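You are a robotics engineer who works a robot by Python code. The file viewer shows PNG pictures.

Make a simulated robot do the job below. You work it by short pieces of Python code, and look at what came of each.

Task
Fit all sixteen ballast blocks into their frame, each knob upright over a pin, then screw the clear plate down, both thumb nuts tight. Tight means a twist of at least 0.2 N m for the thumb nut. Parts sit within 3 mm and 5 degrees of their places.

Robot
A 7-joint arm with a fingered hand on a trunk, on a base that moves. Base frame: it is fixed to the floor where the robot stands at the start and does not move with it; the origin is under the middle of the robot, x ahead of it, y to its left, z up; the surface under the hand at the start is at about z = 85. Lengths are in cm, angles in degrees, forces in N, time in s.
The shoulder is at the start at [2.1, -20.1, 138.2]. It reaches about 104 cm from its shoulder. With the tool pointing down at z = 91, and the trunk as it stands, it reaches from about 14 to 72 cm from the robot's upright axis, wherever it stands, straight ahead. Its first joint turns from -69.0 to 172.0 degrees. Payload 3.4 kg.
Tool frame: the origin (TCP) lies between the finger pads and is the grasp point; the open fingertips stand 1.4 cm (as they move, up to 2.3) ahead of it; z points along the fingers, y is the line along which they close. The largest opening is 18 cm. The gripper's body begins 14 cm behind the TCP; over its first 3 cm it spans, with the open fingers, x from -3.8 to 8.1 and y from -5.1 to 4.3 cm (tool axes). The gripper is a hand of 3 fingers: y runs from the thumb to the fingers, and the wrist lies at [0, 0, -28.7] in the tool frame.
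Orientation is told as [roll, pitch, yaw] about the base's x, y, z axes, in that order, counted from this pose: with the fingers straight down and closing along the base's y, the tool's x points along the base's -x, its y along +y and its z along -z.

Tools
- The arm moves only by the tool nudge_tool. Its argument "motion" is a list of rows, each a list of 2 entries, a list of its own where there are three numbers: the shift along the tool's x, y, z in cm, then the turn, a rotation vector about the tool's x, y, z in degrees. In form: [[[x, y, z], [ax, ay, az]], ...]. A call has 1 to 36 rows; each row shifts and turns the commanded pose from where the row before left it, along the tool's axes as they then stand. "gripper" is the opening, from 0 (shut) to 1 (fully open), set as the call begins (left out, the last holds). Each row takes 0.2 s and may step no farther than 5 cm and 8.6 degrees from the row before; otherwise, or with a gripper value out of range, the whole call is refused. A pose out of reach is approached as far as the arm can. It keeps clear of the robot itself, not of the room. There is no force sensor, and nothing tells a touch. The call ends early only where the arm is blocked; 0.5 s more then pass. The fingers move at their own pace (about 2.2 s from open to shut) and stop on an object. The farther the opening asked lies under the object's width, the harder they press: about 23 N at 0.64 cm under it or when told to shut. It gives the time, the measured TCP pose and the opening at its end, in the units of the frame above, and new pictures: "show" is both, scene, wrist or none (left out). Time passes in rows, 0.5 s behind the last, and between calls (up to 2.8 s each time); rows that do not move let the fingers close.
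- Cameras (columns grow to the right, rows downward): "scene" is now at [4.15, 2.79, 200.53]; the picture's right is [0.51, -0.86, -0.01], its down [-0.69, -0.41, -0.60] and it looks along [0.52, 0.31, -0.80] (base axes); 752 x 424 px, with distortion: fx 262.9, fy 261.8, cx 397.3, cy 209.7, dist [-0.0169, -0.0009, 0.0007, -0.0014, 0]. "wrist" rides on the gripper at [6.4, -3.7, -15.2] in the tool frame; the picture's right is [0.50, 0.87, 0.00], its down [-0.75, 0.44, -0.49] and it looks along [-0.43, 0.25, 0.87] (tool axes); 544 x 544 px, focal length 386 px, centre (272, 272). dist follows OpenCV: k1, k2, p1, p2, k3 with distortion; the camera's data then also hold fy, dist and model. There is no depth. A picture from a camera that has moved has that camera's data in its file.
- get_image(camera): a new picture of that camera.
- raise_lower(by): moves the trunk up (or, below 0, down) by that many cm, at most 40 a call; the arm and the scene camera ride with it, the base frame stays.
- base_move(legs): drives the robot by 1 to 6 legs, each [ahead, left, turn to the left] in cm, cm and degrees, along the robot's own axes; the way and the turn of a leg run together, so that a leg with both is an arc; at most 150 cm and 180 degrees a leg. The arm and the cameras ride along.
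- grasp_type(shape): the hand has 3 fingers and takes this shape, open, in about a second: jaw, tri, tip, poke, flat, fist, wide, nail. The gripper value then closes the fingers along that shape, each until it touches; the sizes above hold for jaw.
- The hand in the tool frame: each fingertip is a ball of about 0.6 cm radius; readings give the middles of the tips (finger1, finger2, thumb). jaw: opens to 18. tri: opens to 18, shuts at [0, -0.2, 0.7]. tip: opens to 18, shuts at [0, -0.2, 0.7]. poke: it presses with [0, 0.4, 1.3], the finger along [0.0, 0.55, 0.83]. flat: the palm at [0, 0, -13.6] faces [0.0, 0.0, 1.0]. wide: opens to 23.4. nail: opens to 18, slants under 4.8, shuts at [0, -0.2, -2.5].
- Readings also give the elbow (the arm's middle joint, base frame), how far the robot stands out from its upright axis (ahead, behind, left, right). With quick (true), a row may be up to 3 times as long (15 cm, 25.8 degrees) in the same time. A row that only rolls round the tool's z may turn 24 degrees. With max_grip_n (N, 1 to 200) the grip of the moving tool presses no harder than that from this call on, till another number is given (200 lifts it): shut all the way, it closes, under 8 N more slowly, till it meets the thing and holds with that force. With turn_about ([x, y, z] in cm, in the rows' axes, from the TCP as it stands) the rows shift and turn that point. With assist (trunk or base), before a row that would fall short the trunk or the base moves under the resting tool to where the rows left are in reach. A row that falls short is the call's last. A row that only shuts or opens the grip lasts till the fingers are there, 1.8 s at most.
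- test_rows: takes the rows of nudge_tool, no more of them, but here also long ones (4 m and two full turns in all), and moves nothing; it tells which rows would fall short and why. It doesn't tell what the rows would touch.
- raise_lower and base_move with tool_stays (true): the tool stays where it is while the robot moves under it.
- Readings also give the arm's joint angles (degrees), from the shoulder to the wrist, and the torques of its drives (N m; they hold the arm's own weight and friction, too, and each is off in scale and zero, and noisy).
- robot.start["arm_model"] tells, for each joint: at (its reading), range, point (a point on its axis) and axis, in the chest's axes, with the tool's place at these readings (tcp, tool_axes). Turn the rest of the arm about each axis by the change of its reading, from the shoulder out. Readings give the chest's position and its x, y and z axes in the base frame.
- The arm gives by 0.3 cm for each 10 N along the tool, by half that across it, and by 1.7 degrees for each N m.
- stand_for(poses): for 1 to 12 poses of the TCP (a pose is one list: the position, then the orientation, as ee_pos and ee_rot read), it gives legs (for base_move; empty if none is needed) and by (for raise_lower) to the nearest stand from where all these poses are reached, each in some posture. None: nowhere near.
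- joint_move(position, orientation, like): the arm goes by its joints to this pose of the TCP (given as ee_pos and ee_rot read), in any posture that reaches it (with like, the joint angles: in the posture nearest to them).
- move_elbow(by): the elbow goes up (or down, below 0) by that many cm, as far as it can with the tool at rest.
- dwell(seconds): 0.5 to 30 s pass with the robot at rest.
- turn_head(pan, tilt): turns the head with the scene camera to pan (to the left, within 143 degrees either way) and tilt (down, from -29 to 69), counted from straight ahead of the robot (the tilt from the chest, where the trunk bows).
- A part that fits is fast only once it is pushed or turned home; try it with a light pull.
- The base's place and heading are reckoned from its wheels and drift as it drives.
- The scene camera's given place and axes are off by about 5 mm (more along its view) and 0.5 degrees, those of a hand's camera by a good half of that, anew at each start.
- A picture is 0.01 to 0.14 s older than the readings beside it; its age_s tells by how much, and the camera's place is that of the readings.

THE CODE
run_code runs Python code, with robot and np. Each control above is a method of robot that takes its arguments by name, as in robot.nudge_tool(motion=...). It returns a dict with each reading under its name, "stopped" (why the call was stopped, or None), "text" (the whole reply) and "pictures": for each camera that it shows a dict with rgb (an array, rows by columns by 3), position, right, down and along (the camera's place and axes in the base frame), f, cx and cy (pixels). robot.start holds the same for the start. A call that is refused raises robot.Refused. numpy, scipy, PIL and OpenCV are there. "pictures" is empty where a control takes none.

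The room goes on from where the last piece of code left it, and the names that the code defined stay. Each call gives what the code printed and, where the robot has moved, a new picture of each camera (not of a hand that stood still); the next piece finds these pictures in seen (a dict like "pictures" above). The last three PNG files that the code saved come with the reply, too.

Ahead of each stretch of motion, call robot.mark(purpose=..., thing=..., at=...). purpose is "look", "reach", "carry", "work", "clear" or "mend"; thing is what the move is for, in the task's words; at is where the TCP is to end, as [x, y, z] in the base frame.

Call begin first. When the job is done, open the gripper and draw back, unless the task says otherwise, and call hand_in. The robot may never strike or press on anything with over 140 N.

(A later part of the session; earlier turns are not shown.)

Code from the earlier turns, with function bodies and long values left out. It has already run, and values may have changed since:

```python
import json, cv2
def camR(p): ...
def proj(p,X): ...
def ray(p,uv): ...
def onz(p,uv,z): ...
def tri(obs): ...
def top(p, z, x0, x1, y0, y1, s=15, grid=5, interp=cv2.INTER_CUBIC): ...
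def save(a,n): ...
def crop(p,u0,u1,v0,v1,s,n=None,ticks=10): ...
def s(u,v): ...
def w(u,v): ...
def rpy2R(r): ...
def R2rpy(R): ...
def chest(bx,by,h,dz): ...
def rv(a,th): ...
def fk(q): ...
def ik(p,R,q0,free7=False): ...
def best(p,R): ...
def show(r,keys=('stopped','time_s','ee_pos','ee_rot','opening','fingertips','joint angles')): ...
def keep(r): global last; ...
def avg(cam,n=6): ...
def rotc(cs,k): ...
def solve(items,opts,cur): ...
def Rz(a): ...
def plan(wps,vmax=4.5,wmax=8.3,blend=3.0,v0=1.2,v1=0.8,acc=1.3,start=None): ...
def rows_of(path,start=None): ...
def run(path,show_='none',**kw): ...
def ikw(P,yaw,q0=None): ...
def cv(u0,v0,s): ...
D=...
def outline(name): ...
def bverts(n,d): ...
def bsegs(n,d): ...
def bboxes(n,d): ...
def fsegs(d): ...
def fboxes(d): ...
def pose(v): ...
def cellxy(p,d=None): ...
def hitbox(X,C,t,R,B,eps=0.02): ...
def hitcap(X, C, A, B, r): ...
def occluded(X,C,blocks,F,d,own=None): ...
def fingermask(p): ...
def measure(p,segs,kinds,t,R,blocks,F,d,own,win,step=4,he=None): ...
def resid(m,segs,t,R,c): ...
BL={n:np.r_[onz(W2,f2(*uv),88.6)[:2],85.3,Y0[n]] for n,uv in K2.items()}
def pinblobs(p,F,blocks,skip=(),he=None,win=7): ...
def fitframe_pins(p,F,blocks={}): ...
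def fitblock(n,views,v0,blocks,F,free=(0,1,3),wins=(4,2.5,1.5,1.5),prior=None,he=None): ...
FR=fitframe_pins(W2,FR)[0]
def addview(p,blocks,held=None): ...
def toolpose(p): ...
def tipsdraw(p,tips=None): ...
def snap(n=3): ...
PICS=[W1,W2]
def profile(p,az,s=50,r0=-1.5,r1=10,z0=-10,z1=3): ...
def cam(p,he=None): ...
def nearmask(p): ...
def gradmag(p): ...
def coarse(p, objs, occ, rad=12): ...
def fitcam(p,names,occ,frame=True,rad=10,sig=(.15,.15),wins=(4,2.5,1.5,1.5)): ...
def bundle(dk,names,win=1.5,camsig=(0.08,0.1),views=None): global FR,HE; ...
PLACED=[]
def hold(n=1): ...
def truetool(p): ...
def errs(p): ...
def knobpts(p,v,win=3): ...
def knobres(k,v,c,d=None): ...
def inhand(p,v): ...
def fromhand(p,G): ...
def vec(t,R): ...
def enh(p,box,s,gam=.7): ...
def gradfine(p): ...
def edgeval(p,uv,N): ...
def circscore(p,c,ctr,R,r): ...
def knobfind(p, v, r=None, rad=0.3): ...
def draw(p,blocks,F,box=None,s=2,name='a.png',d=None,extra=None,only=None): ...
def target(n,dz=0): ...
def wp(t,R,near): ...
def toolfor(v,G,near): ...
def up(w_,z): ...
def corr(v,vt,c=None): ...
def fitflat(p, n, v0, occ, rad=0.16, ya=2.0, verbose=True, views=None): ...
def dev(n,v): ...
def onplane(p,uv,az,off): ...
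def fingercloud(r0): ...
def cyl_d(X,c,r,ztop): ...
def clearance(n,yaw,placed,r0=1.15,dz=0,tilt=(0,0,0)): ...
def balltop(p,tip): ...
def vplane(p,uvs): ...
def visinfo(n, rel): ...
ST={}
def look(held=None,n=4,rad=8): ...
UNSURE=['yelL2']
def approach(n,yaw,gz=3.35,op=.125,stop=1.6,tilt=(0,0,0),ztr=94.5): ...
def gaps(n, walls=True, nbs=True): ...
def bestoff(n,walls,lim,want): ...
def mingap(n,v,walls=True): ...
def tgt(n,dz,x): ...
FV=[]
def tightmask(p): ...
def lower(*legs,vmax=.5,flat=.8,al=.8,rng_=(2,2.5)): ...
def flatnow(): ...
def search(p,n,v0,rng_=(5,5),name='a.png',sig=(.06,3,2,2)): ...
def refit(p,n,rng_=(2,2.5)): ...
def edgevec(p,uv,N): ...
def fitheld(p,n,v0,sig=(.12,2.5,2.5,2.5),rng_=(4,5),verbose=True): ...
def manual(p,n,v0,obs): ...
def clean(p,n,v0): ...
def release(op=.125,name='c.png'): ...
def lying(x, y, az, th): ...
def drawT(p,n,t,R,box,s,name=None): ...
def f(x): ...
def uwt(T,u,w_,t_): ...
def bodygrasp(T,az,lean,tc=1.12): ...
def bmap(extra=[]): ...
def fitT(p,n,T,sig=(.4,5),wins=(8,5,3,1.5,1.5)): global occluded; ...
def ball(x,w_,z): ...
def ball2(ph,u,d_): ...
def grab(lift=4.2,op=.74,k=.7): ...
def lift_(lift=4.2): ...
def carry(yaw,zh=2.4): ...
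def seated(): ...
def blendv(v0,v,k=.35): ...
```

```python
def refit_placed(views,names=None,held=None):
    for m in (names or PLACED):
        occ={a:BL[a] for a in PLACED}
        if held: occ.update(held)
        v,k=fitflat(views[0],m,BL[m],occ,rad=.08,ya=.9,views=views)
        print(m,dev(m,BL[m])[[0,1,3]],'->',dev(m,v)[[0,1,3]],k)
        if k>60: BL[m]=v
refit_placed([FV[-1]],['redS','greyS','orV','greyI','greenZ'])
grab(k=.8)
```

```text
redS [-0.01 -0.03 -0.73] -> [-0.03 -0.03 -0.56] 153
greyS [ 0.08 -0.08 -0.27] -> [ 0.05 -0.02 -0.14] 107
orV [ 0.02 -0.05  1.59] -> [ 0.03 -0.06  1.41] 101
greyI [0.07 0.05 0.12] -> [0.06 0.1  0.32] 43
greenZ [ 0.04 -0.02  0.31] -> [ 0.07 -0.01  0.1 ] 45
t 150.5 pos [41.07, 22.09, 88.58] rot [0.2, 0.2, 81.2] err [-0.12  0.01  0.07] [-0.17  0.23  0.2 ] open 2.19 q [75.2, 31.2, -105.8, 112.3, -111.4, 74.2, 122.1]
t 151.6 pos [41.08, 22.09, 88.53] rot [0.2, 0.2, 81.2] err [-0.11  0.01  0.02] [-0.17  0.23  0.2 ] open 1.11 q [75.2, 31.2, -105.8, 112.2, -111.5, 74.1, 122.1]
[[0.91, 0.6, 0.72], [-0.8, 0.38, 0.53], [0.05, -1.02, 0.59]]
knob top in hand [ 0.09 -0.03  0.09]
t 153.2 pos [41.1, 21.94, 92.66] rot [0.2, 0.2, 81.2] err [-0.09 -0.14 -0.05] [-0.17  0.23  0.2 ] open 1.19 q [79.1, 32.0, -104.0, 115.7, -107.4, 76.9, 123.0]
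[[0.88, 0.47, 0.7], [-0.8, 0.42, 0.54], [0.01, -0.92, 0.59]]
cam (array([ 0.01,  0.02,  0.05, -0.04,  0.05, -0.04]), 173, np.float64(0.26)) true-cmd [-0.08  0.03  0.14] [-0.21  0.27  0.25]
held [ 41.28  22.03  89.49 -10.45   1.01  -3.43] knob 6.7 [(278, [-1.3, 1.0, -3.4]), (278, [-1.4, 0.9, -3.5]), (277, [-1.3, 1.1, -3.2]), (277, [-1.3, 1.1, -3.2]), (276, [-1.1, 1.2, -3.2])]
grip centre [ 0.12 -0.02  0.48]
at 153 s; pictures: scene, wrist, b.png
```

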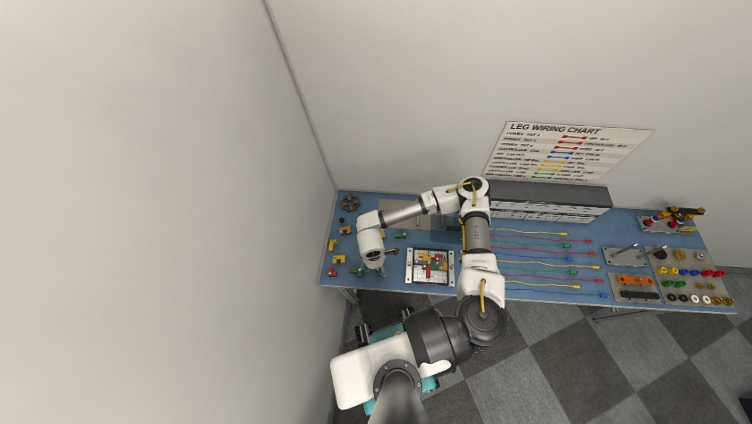

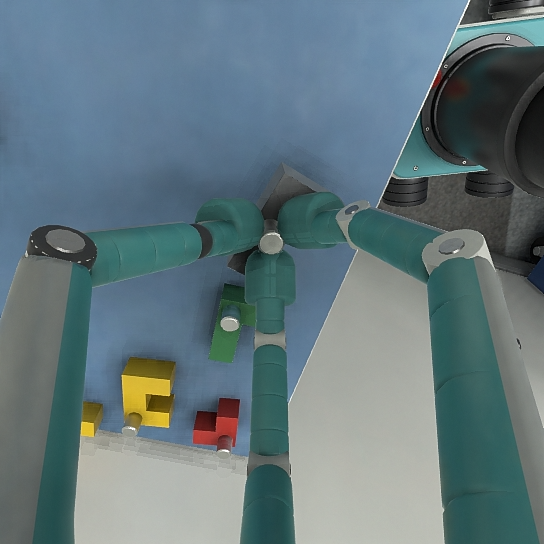

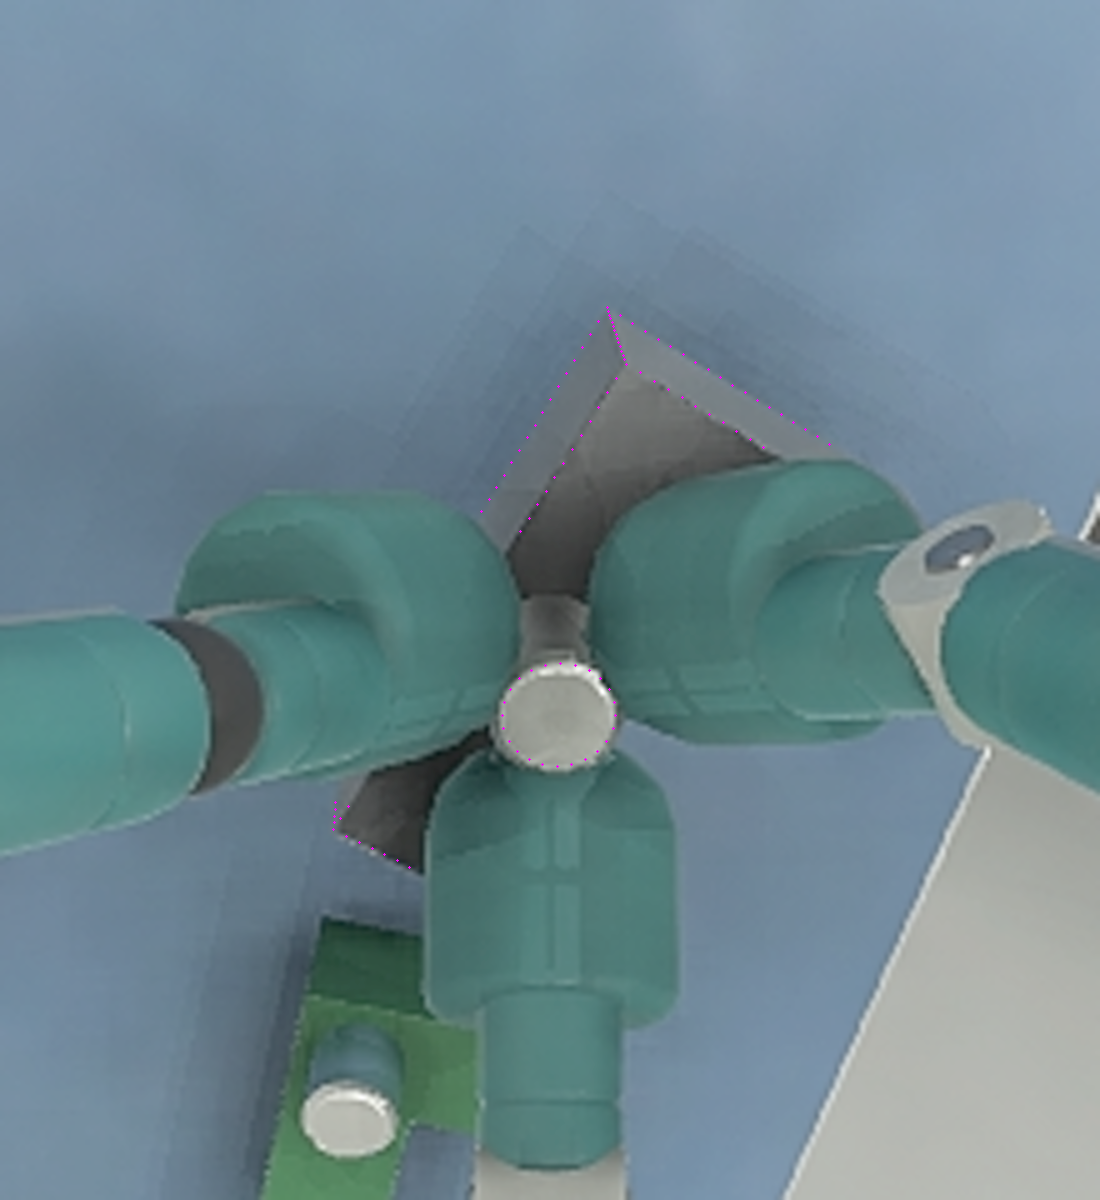

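```python
carry(95)
```

```text
entry [ 0.04 -0.07  0.03] 0.07 final [ 0.01 -0.06  0.02] 0.069
hand (array([53.95,  1.34, 91.75]), np.float64(96.50965695196703), array([-2.15,  3.25,  0.  ])) finger room -0.04
t 156.1 pos [54.04, 1.29, 91.77] rot [3.5, 2.1, 96.8] err [ 0.09 -0.05  0.02] [-0.33 -0.01  0.24] open 1.2 q [81.3, 67.5, -107.8, 113.8, -101.9, 71.1, 69.4]
[[0.88, 0.47, 0.7], [-0.8, 0.42, 0.54], [0.0, -1.02, 0.61]]
cam (array([ 0.07,  0.05, -0.09,  0.13,  0.04,  0.04]), 812, np.float64(0.27)) true-cmd [ 0.14 -0.01  0.02] [-0.26 -0.07  0.21]
pred [ 0.18 -0.1   2.42  0.24 -0.26 -0.07]
held [54.09  1.18 88.44  6.2  -0.08  1.22] knob 8.1 [(400, [1.2, 0.2, 1.3]), (400, [0.9, -0.3, 0.7]), (400, [1.1, 0.3, 1.3]), (399, [1.0, 0.3, 1.2]), (399, [0.8, 0.3, 0.8])]
dev [ 0.17 -0.1   2.46  1.43 -0.08  1.22] {'orP': 0.137, 'wall': -0.139, 'redS': -0.029} grip centre [ 0.14 -0.07  0.44]
use [ 0.18 -0.1   2.44  0.66 -0.2   0.38] {'orP': 0.125, 'wall': -0.111, 'redS': 0.006}
at 156 s; pictures: scene, wrist, a.png
```

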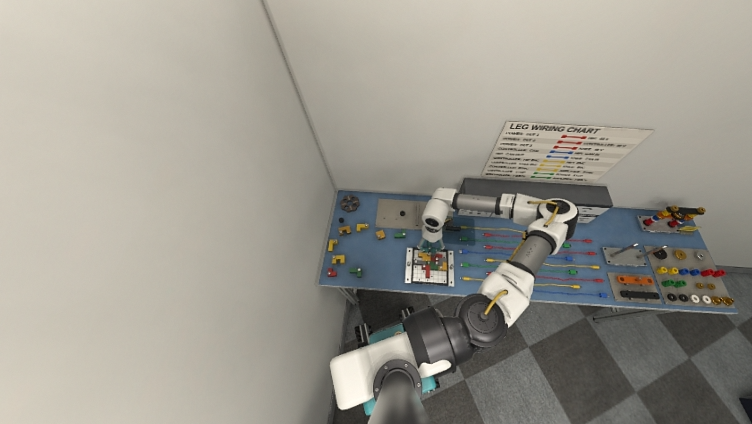

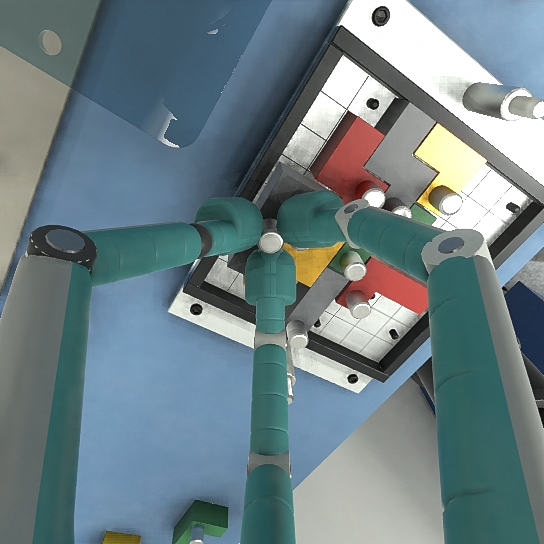

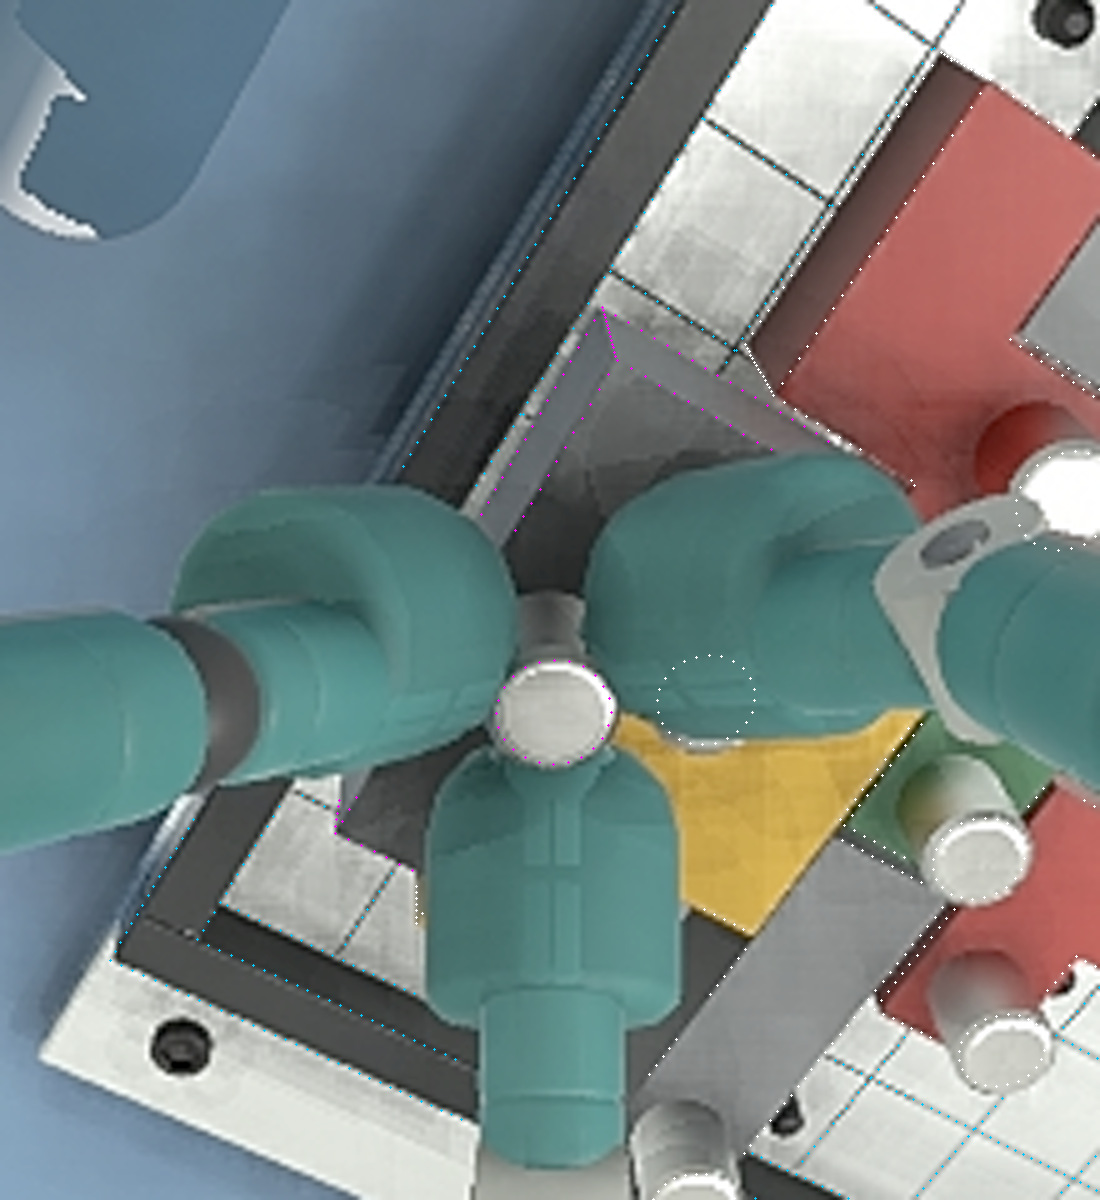

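```python
ST['v'][3]+=.4; ST['G']=inhand(ST['p'],ST['v'])
lower((2.2,[.15,-.065,0]),(1.7,[.14,-.065,0]),(1.3,[.0,-.06,0]),al=.8,vmax=.3,flat=1.2)
```

```text
t 157.5 pos [53.88, 1.32, 90.52] rot [3.5, 1.9, 95.9] err [ 0.08 -0.05 -0.09] [-0.13  0.02  0.39] open 1.21 q [81.2, 66.7, -109.5, 112.9, -102.5, 69.3, 70.7]
cam (array([-0.01, -0.06,  0.01, -0.01, -0.11,  0.03]), 801, np.float64(0.27)) true-cmd [ 0.15  0.01 -0.02] [-0.22  0.01  0.28]
pred [ 0.04 -0.04  1.26  0.07 -0.15  0.46]
held [53.91  1.24 87.24  4.84 -0.45  2.61] knob 7.7 [(313, [-0.0, -0.3, 2.2]), (307, [-0.0, -0.1, 2.0]), (292, [0.4, -0.1, 0.6]), (291, [0.4, -0.1, 0.1]), (291, [0.4, -0.1, 0.1])]
dev [-0.01 -0.03  1.26  0.06 -0.45  2.61] {'orP': 0.032, 'wall': 0.102, 'redS': 0.09} grip centre [ 0.11 -0.1   0.45]
use [ 0.02 -0.03  1.26  0.07 -0.26  1.22] {'orP': 0.039, 'wall': 0.069, 'redS': 0.101}
at 158 s; pictures: scene, wrist, a.png
```

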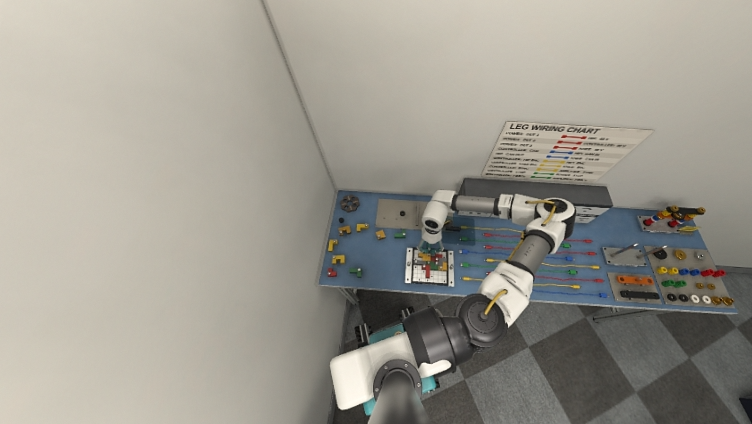

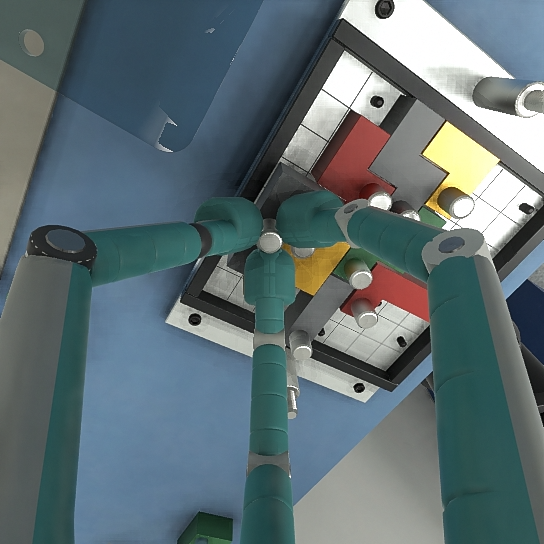

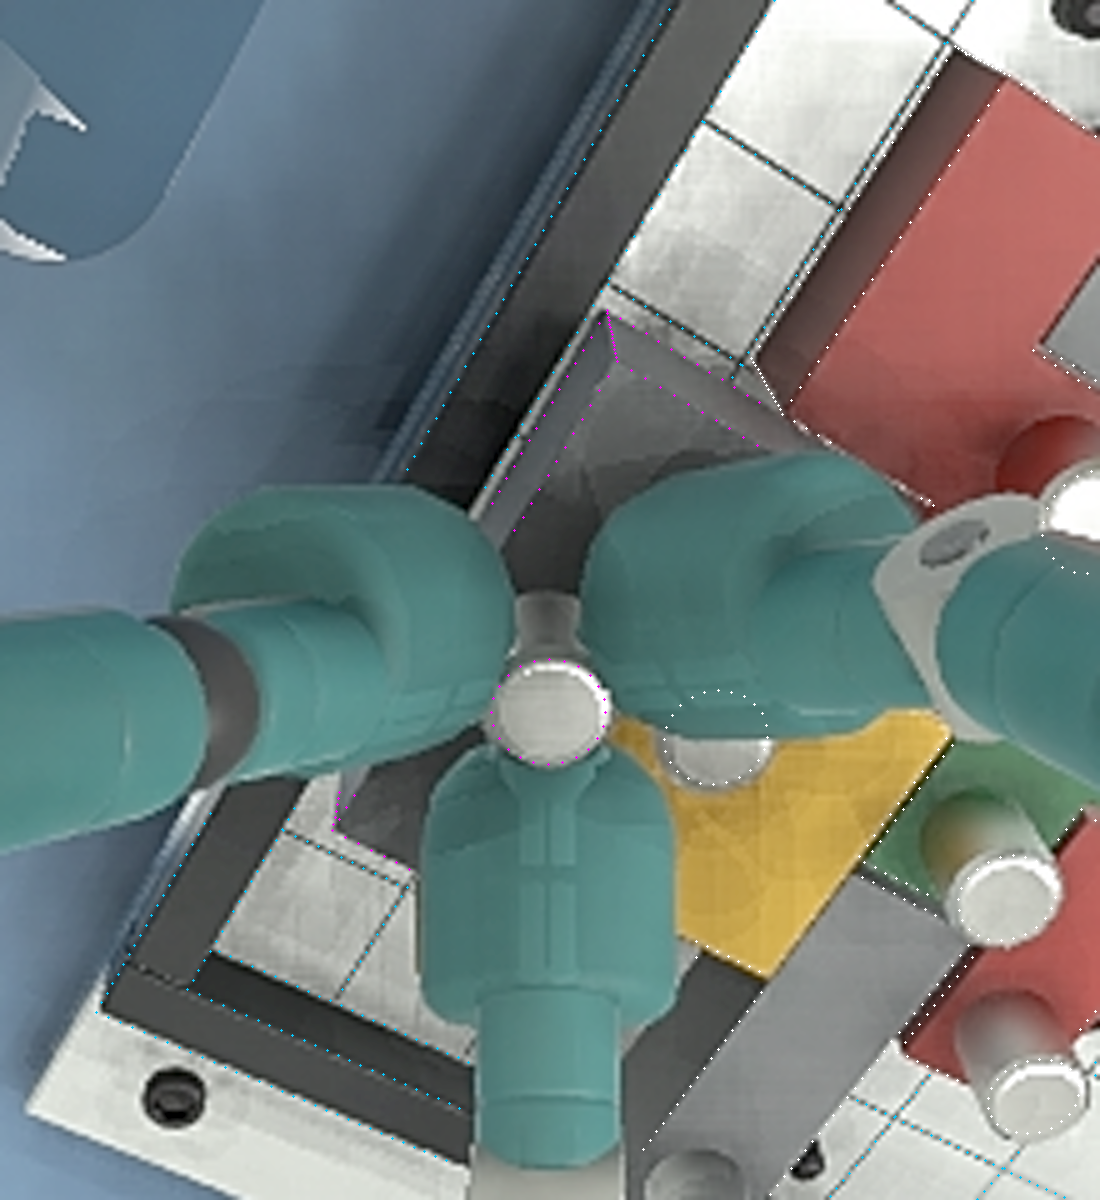

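```python
lower((1.05,[-.01,-.05,0]),(0.02,[.0,-.04,0]),vmax=.35,flat=1.6,al=.9)
vs=[a for a in PICS[2:] if 'dv' in a and 27<a['cmd']['p'][1]<36 and a['read']['time_s']>84]
print(len(vs)); vs=[vs[i] for i in (0,2,4,5,6)]
for m in ('yelL2','yelU','orU','redV','yelL1','greenL2'):
    v,k=fitflat(vs[0],m,BL[m],{a:BL[a] for a in BL if a not in PLACED and a!='greyL'},rad=.6 if m=='yelL2' else .25,ya=4 if m=='yelL2' else 2,views=vs); print(m,v,v-BL[m],k); BL[m]=v
draw(vs[2],{a:BL[a] for a in ('yelL2','yelU','orU','redV','greenL2')},FR,(0,470,150,420),2.8,'b.png')
```

```text
t 158.7 pos [53.94, 1.5, 89.43] rot [3.6, 1.8, 95.7] err [0.14 0.14 0.06] [-0.04  0.13  0.26] open 1.21 q [79.9, 66.0, -109.8, 112.0, -103.2, 68.1, 70.8]
cam (array([-0.1 ,  0.05, -0.07, -0.04, -0.04,  0.07]), 786, np.float64(0.28)) true-cmd [0.12 0.07 0.06] [-0.15  0.05  0.31]
pred [-0.01  0.02  0.1   0.04 -0.19  1.25]
held [53.97  1.28 86.1   4.94  0.88  0.85] knob 7.9 [(234, [0.1, 1.1, -0.4]), (229, [0.3, -0.2, 0.4]), (228, [0.3, -0.2, -0.5]), (226, [0.2, -0.4, 0.3]), (226, [0.2, -0.4, 0.3])]
dev [0.06 0.01 0.13 0.16 0.88 0.85] {'orP': 0.002, 'wall': 0.029, 'redS': 0.138} grip centre [ 0.19 -0.1   0.43]
use [0.01 0.02 0.11 0.08 0.18 1.11] {'orP': -0.011, 'wall': 0.077, 'redS': 0.115}
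9
yelL2 [52.19 44.54 84.9   9.29] [-0.07  0.75  0.   -0.71] 1088
yelU [44.74 42.61 85.18 12.51] [-0.04 -0.    0.    0.83] 1195
orU [56.96 42.82 85.18 23.25] [0.11 0.92 0.   1.66] 802
redV [37.24 42.59 85.18 14.21] [ 0.03 -0.01  0.    0.14] 875
yelL1 [62.36 31.77 85.18  9.04] [ 0.01 -0.01  0.    0.01] 456
greenL2 [40.76 30.13 85.18  7.23] [-0.02  0.02  0.    0.08] 862
at 159 s; pictures: scene, wrist, a.png, b.png
```

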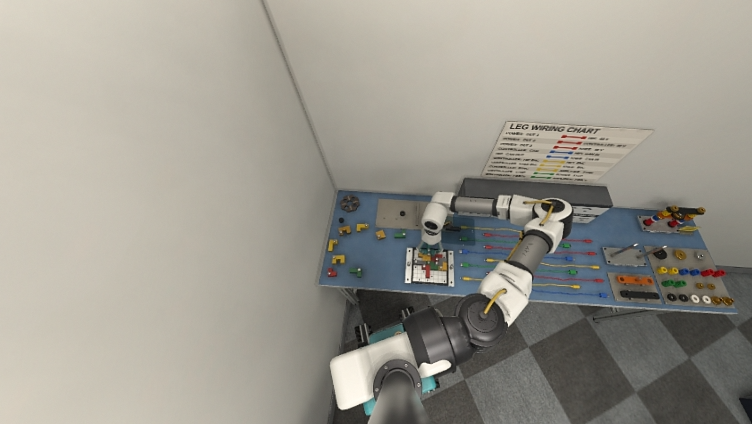

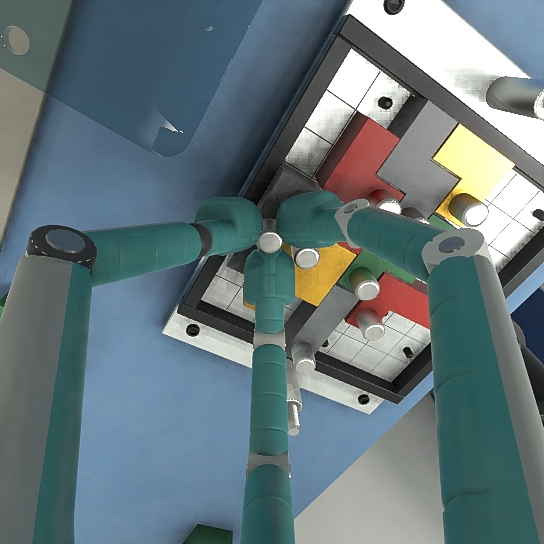

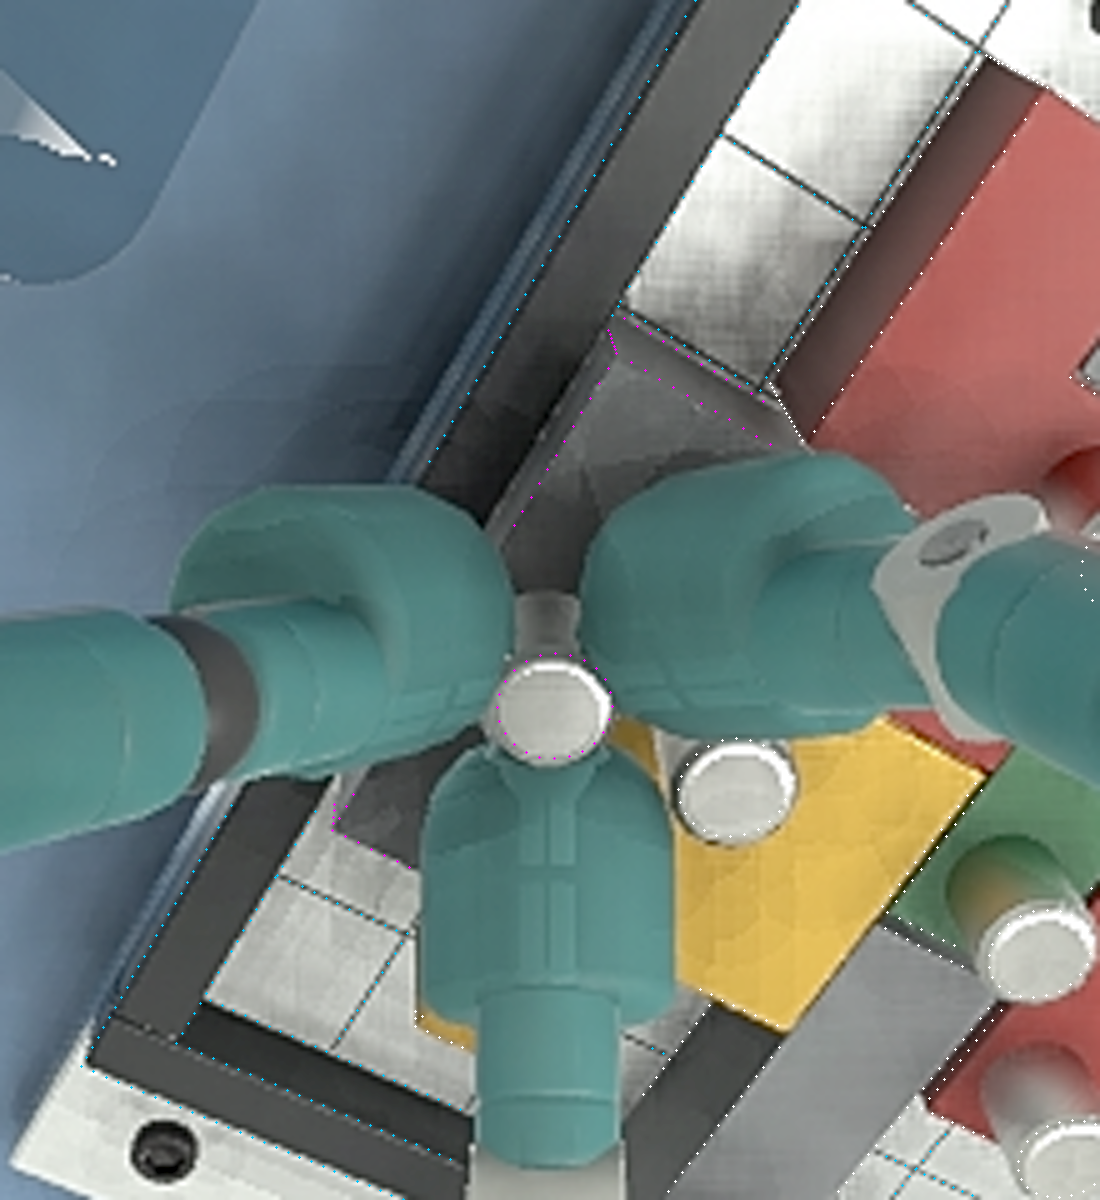

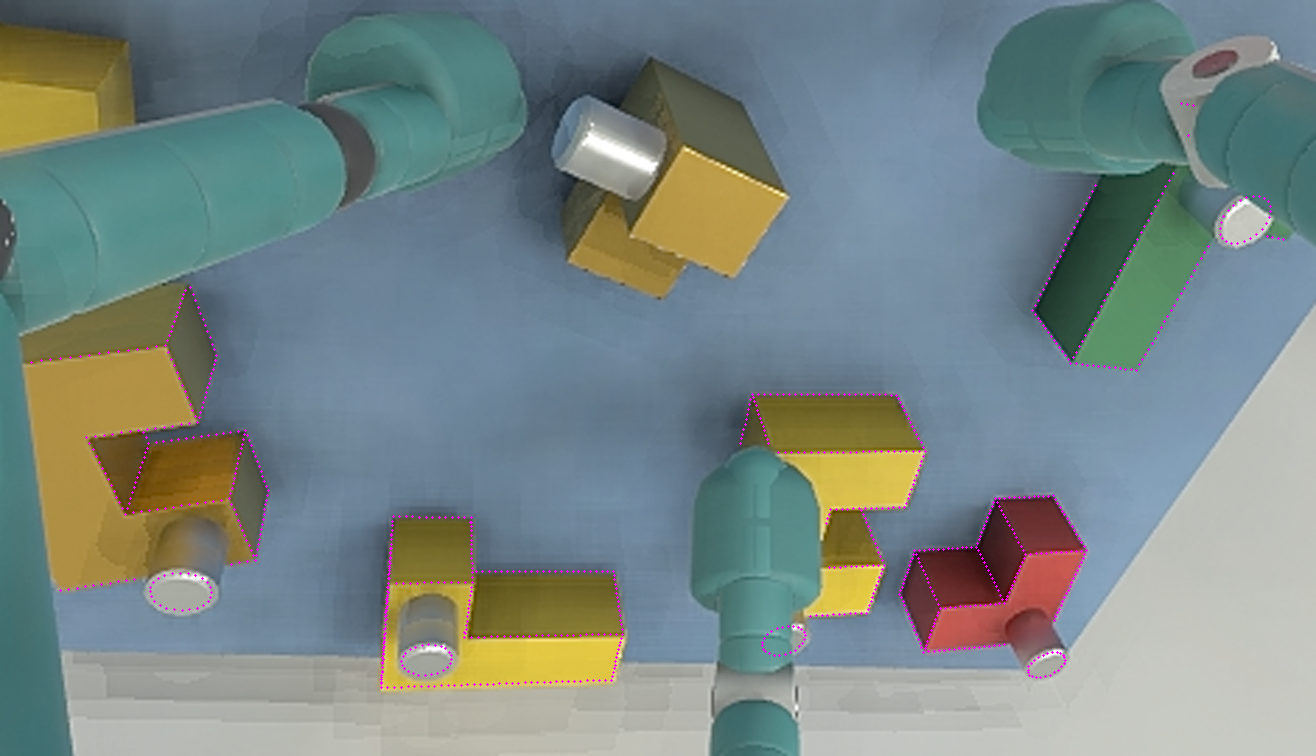

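```python
import inspect
release(op=.115)
print(BL['yelL2'])
```

```text
flat [0.06 0.05 0.   0.19] 68 {'orP': -0.042, 'wall': 0.024, 'redS': 0.165}
t 160.2 pos [53.97, 1.36, 89.51] rot [3.6, 1.8, 95.7] err [ 0.17 -0.    0.14] [-0.04  0.13  0.26] open 2.09 q [80.0, 66.0, -109.7, 112.0, -103.2, 68.2, 70.8]
cam (array([-0.04,  0.04, -0.03, -0.01, -0.1 ,  0.04]), 785, np.float64(0.28)) true-cmd [0.12 0.07 0.12] [-0.18  0.04  0.33]
placed [ 0.06 -0.    0.   -0.1 ] 77 {'orP': 0.002, 'wall': 0.028, 'redS': 0.138}
[52.19 44.54 84.9   9.29]
at 160 s; pictures: scene, wrist, c.png
```

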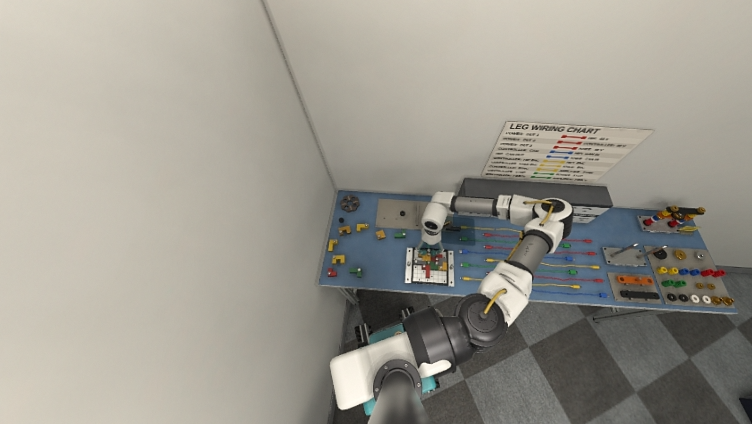

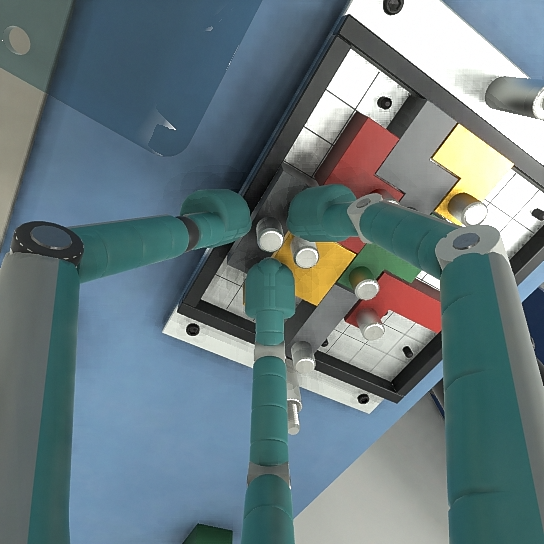

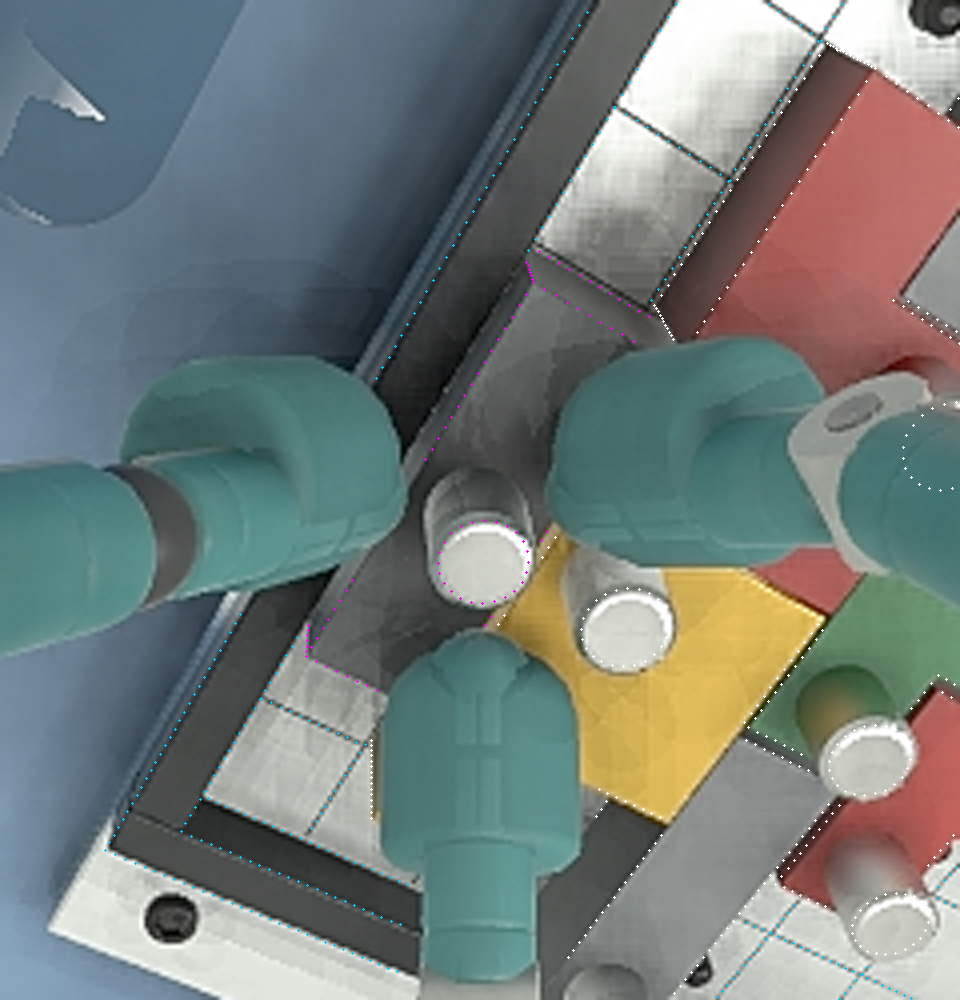

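```python
v=BL['yelL2'].copy()
c=[(i,proj(cam(p),v[:3]+[0,0,2]).round(),np.round(p['position'],1)) for i,p in enumerate(PICS)]
good=[x for x in c if (x[1]>20).all() and (x[1]<524).all() and (v[:3]-x[2])@PICS[x[0]]['along']>0]
print(good)
sc=avg('scene',8)
o=top(sc,87.1,32,76,8,52,s=20)
for n in BL:
    if n in PLACED: continue
    vv=BL[n].copy(); vv[2]=D['zt']; t,R=pose(vv)
    for a,b in bsegs(n,D):
        if a[2]>1 and b[2]>1:
            A=t+R@a;B=t+R@b; cv2.line(o,(int((52-A[1])*20),int((76-A[0])*20)),(int((52-B[1])*20),int((76-B[0])*20)),(255,0,255),1)
save(o,'a.png')
```

```text
[(1, array([244., 523.]), array([ 48.6, -10.4, 115.2])), (33, array([ 45., 314.]), array([ 52. ,  30.5, 104.5])), (34, array([ 40., 314.]), array([ 51.7,  30.5, 104.4])), (35, array([175., 364.]), array([ 58.1,  25.7, 103.6])), (36, array([134., 345.]), array([ 55.3,  25.9, 104.7])), (37, array([152., 368.]), array([ 56.5,  25.6, 103.1])), (38, array([ 62., 312.]), array([ 50.9,  26. , 106.4])), (39, array([34., 42.]), array([ 54. ,  35. , 105.2])), (41, array([62., 40.]), array([ 54. ,  35. , 107.9])), (46, array([329., 472.]), array([ 45. ,  16.3, 105.4])), (47, array([333., 495.]), array([ 44.9,  16. , 103.8])), (48, array([327., 443.]), array([ 45. ,  16.1, 108.1])), (63, array([ 36., 406.]), array([ 43.9,  15.2, 108.2]))]
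at 160 s; pictures: a.png
```

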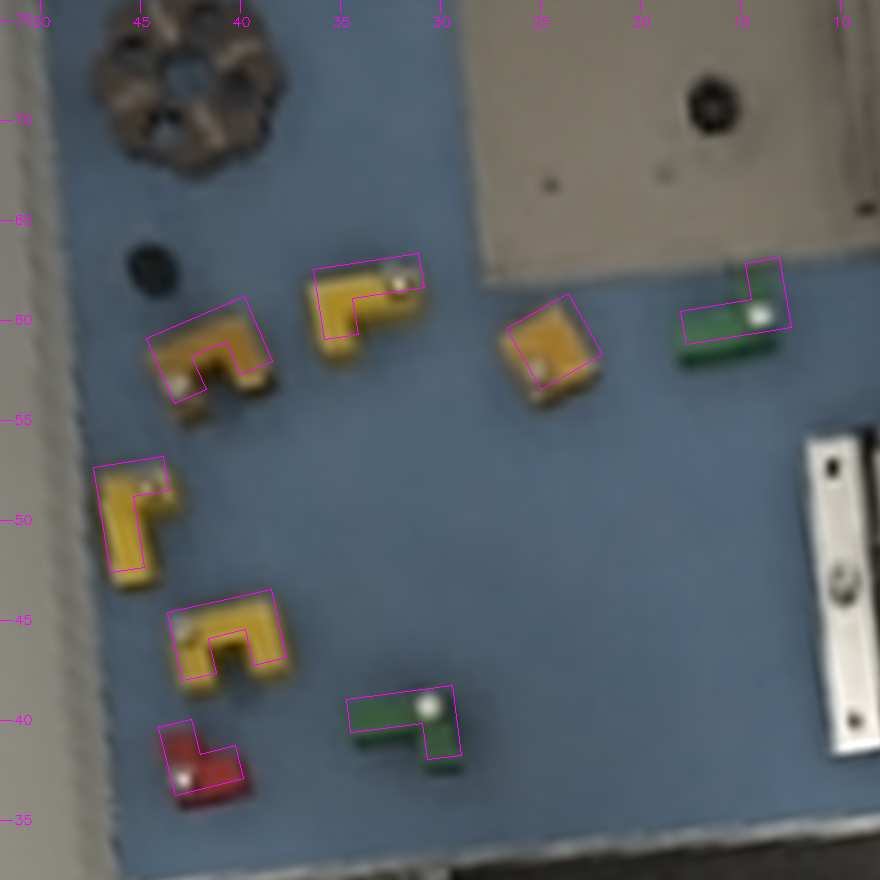

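```python
v0=np.array([52.1,44.3,D['zt'],9.3]); occ={m:v for m,v in BL.items() if m!='yelL2'}
ims=[]
for i in (33,35,36,37,39,46,48):
    p=PICS[i]
    try:
        v,k=fitflat(p,'yelL2',v0,occ,rad=.45,ya=3); print(i,v,k,'dv' in p)
        u=proj(cam(p),v[:3]+[-1.5,1,1]).round().astype(int); u=np.clip(u,60,483)
        ims.append(draw(p,{'yelL2':v},FR,(u[0]-60,u[0]+60,u[1]-60,u[1]+60),3,None))
    except Exception as e: print(i,e)
while len(ims)<8: ims.append(ims[0]*0)
save(np.vstack([np.hstack(ims[:4]),np.hstack(ims[4:8])]),'a.png')
```

```text
33 [52.1  44.3  85.18  9.3 ] 0 True
35 [52.24 44.26 85.18  8.81] 284 True
36 [52.25 44.26 85.18  8.66] 254 True
37 [52.25 44.26 85.18  8.98] 288 True
39 [52.28 44.19 85.18  8.39] 187 True
46 [52.23 44.28 85.18  8.58] 276 True
48 [52.24 44.28 85.18  8.63] 280 True
at 160 s; pictures: a.png
```

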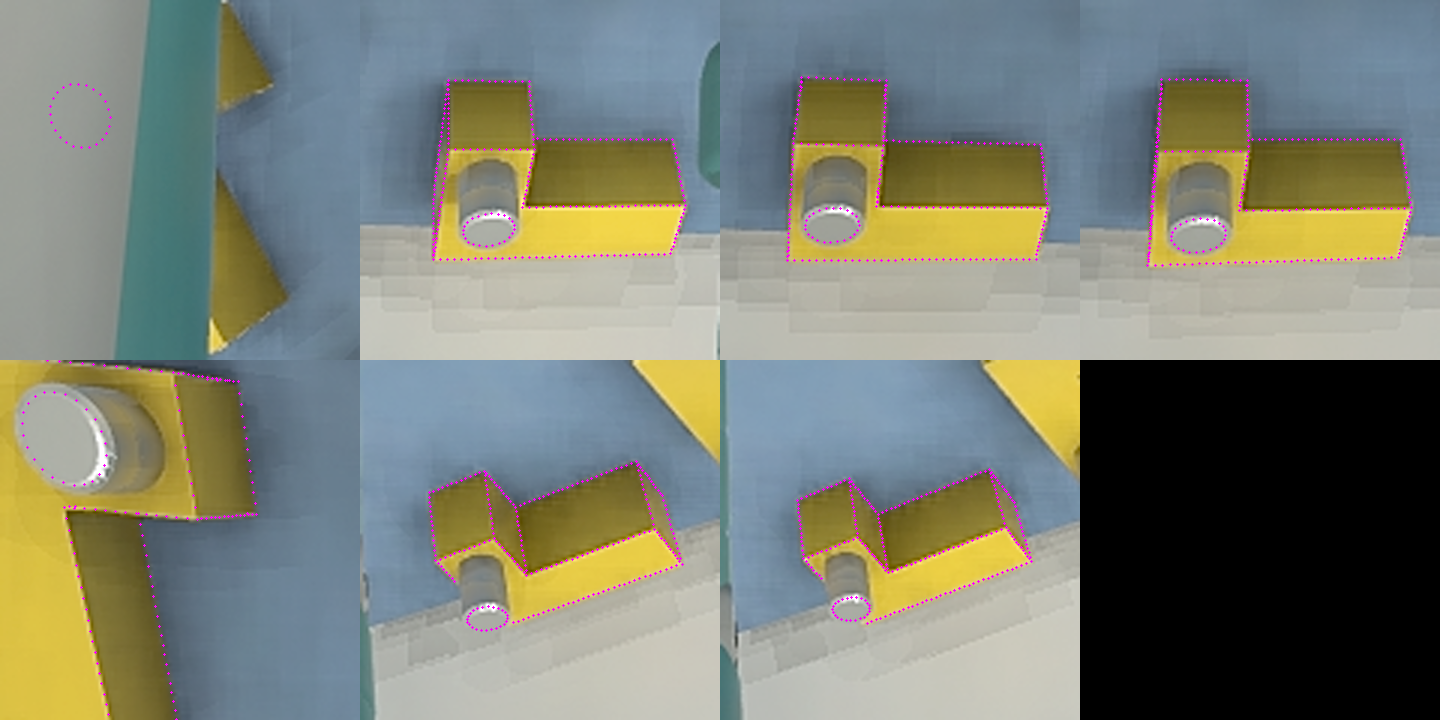

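```python
BL['yelL2']=np.array([52.24,44.27,D['zt'],8.7]); UNSURE.remove('yelL2')
approach('yelL2',135,gz=3.35,tilt=(4,0,0))
```

```text
t 163.7 pos [52.15, 44.11, 90.11] rot [-2.8, -2.9, 135.3] err [-0.08 -0.11 -0.02] [0.03 0.07 0.23] open 2.24 q [77.5, 7.9, -100.8, 67.0, -96.9, 69.7, 43.4]
cam (array([-0.23,  0.08,  0.01, -0.02, -0.05, -0.01]), 326, np.float64(0.2)) true-cmd [-0.08  0.22  0.08] [-0.05  0.01  0.25]
block moved by [ 0.   -0.02  0.   -0.1 ] 118
to go [ 0.08 -0.24 -1.68]
at 164 s; pictures: scene, wrist, a.png
```

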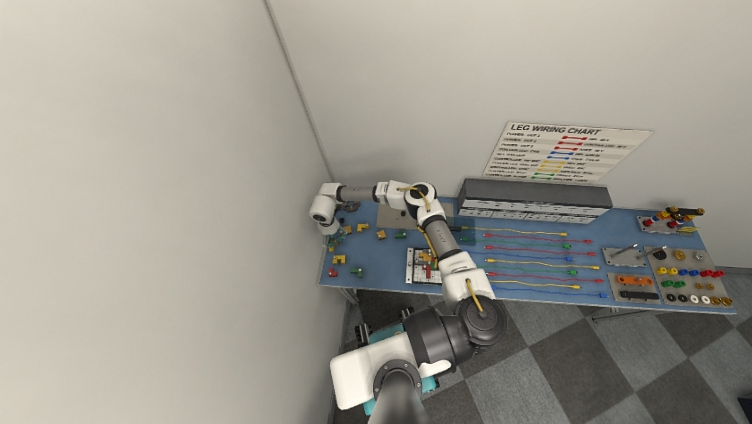

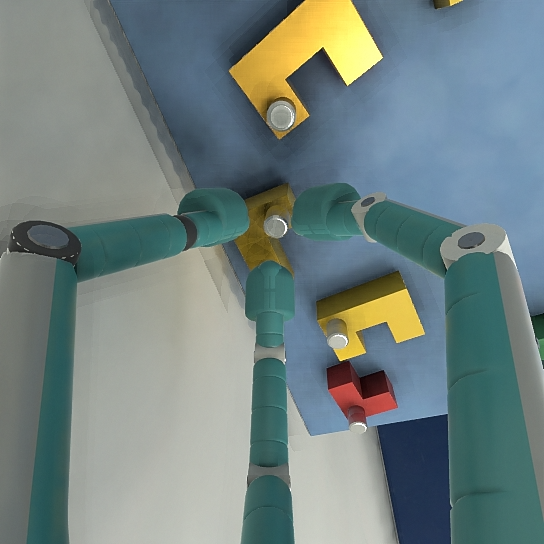

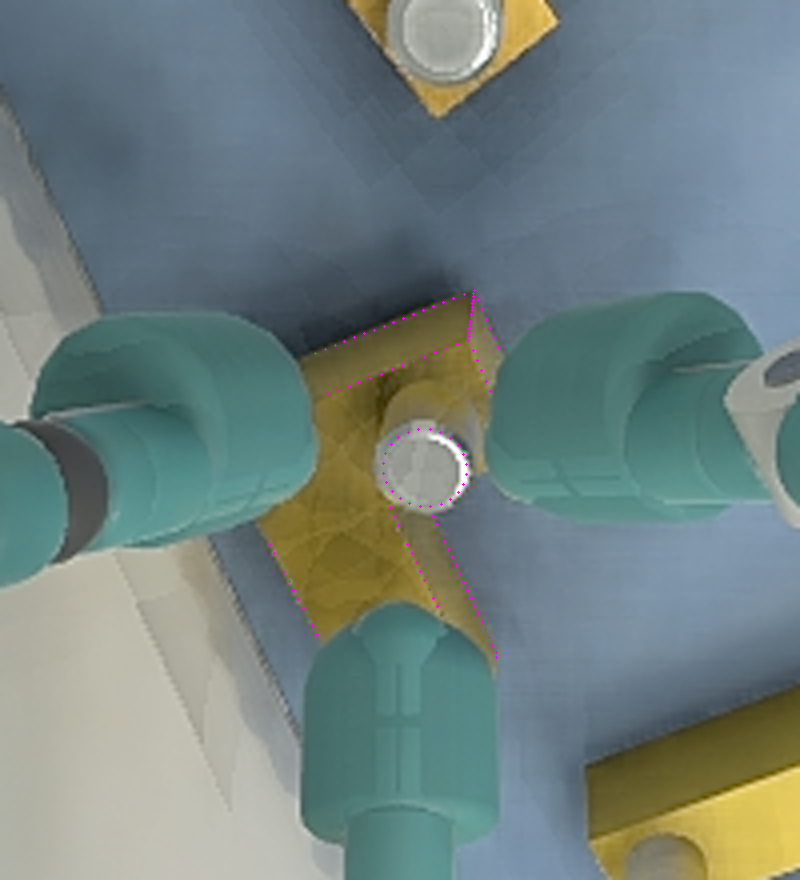

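```python
grab(k=.9,op=.72)
```

```text
t 165.0 pos [52.27, 43.89, 88.32] rot [-2.8, -2.9, 135.3] err [-0.03 -0.11 -0.13] [0.03 0.07 0.23] open 2.24 q [76.1, 7.7, -101.3, 65.7, -97.6, 68.4, 42.7]
t 166.2 pos [52.28, 43.87, 88.3] rot [-2.7, -2.9, 135.3] err [-0.02 -0.13 -0.15] [-0.04  0.14  0.24] open 1.07 q [76.1, 7.7, -101.4, 65.6, -97.6, 68.5, 42.7]
[[0.91, 0.52, 0.78], [-0.9, 0.51, 0.61], [0.06, -0.82, 0.65]]
knob top in hand [-0.06  0.16  0.03]
t 167.8 pos [52.34, 43.95, 92.66] rot [-2.8, -2.9, 135.3] err [ 0.04 -0.05  0.01] [0.03 0.07 0.23] open 1.07 q [79.5, 9.0, -99.9, 69.4, -96.1, 71.6, 44.2]
[[0.91, 0.52, 0.78], [-0.96, 0.48, 0.72], [0.06, -0.82, 0.65]]
cam (array([-0.23,  0.16,  0.02,  0.08,  0.03,  0.12]), 267, np.float64(0.18)) true-cmd [0.01 0.16 0.03] [-0.11  0.03  0.21]
held [52.39 44.32 89.43 12.43  4.27 -3.16] knob 7.6 [(238, [3.8, 4.3, -3.2]), (238, [3.6, 4.3, -3.0]), (237, [3.5, 4.1, -3.1]), (226, [2.4, 4.0, -4.7]), (225, [1.9, 3.5, -4.7])]
grip centre [0.   0.12 0.41]
at 168 s; pictures: scene, wrist, b.png
```

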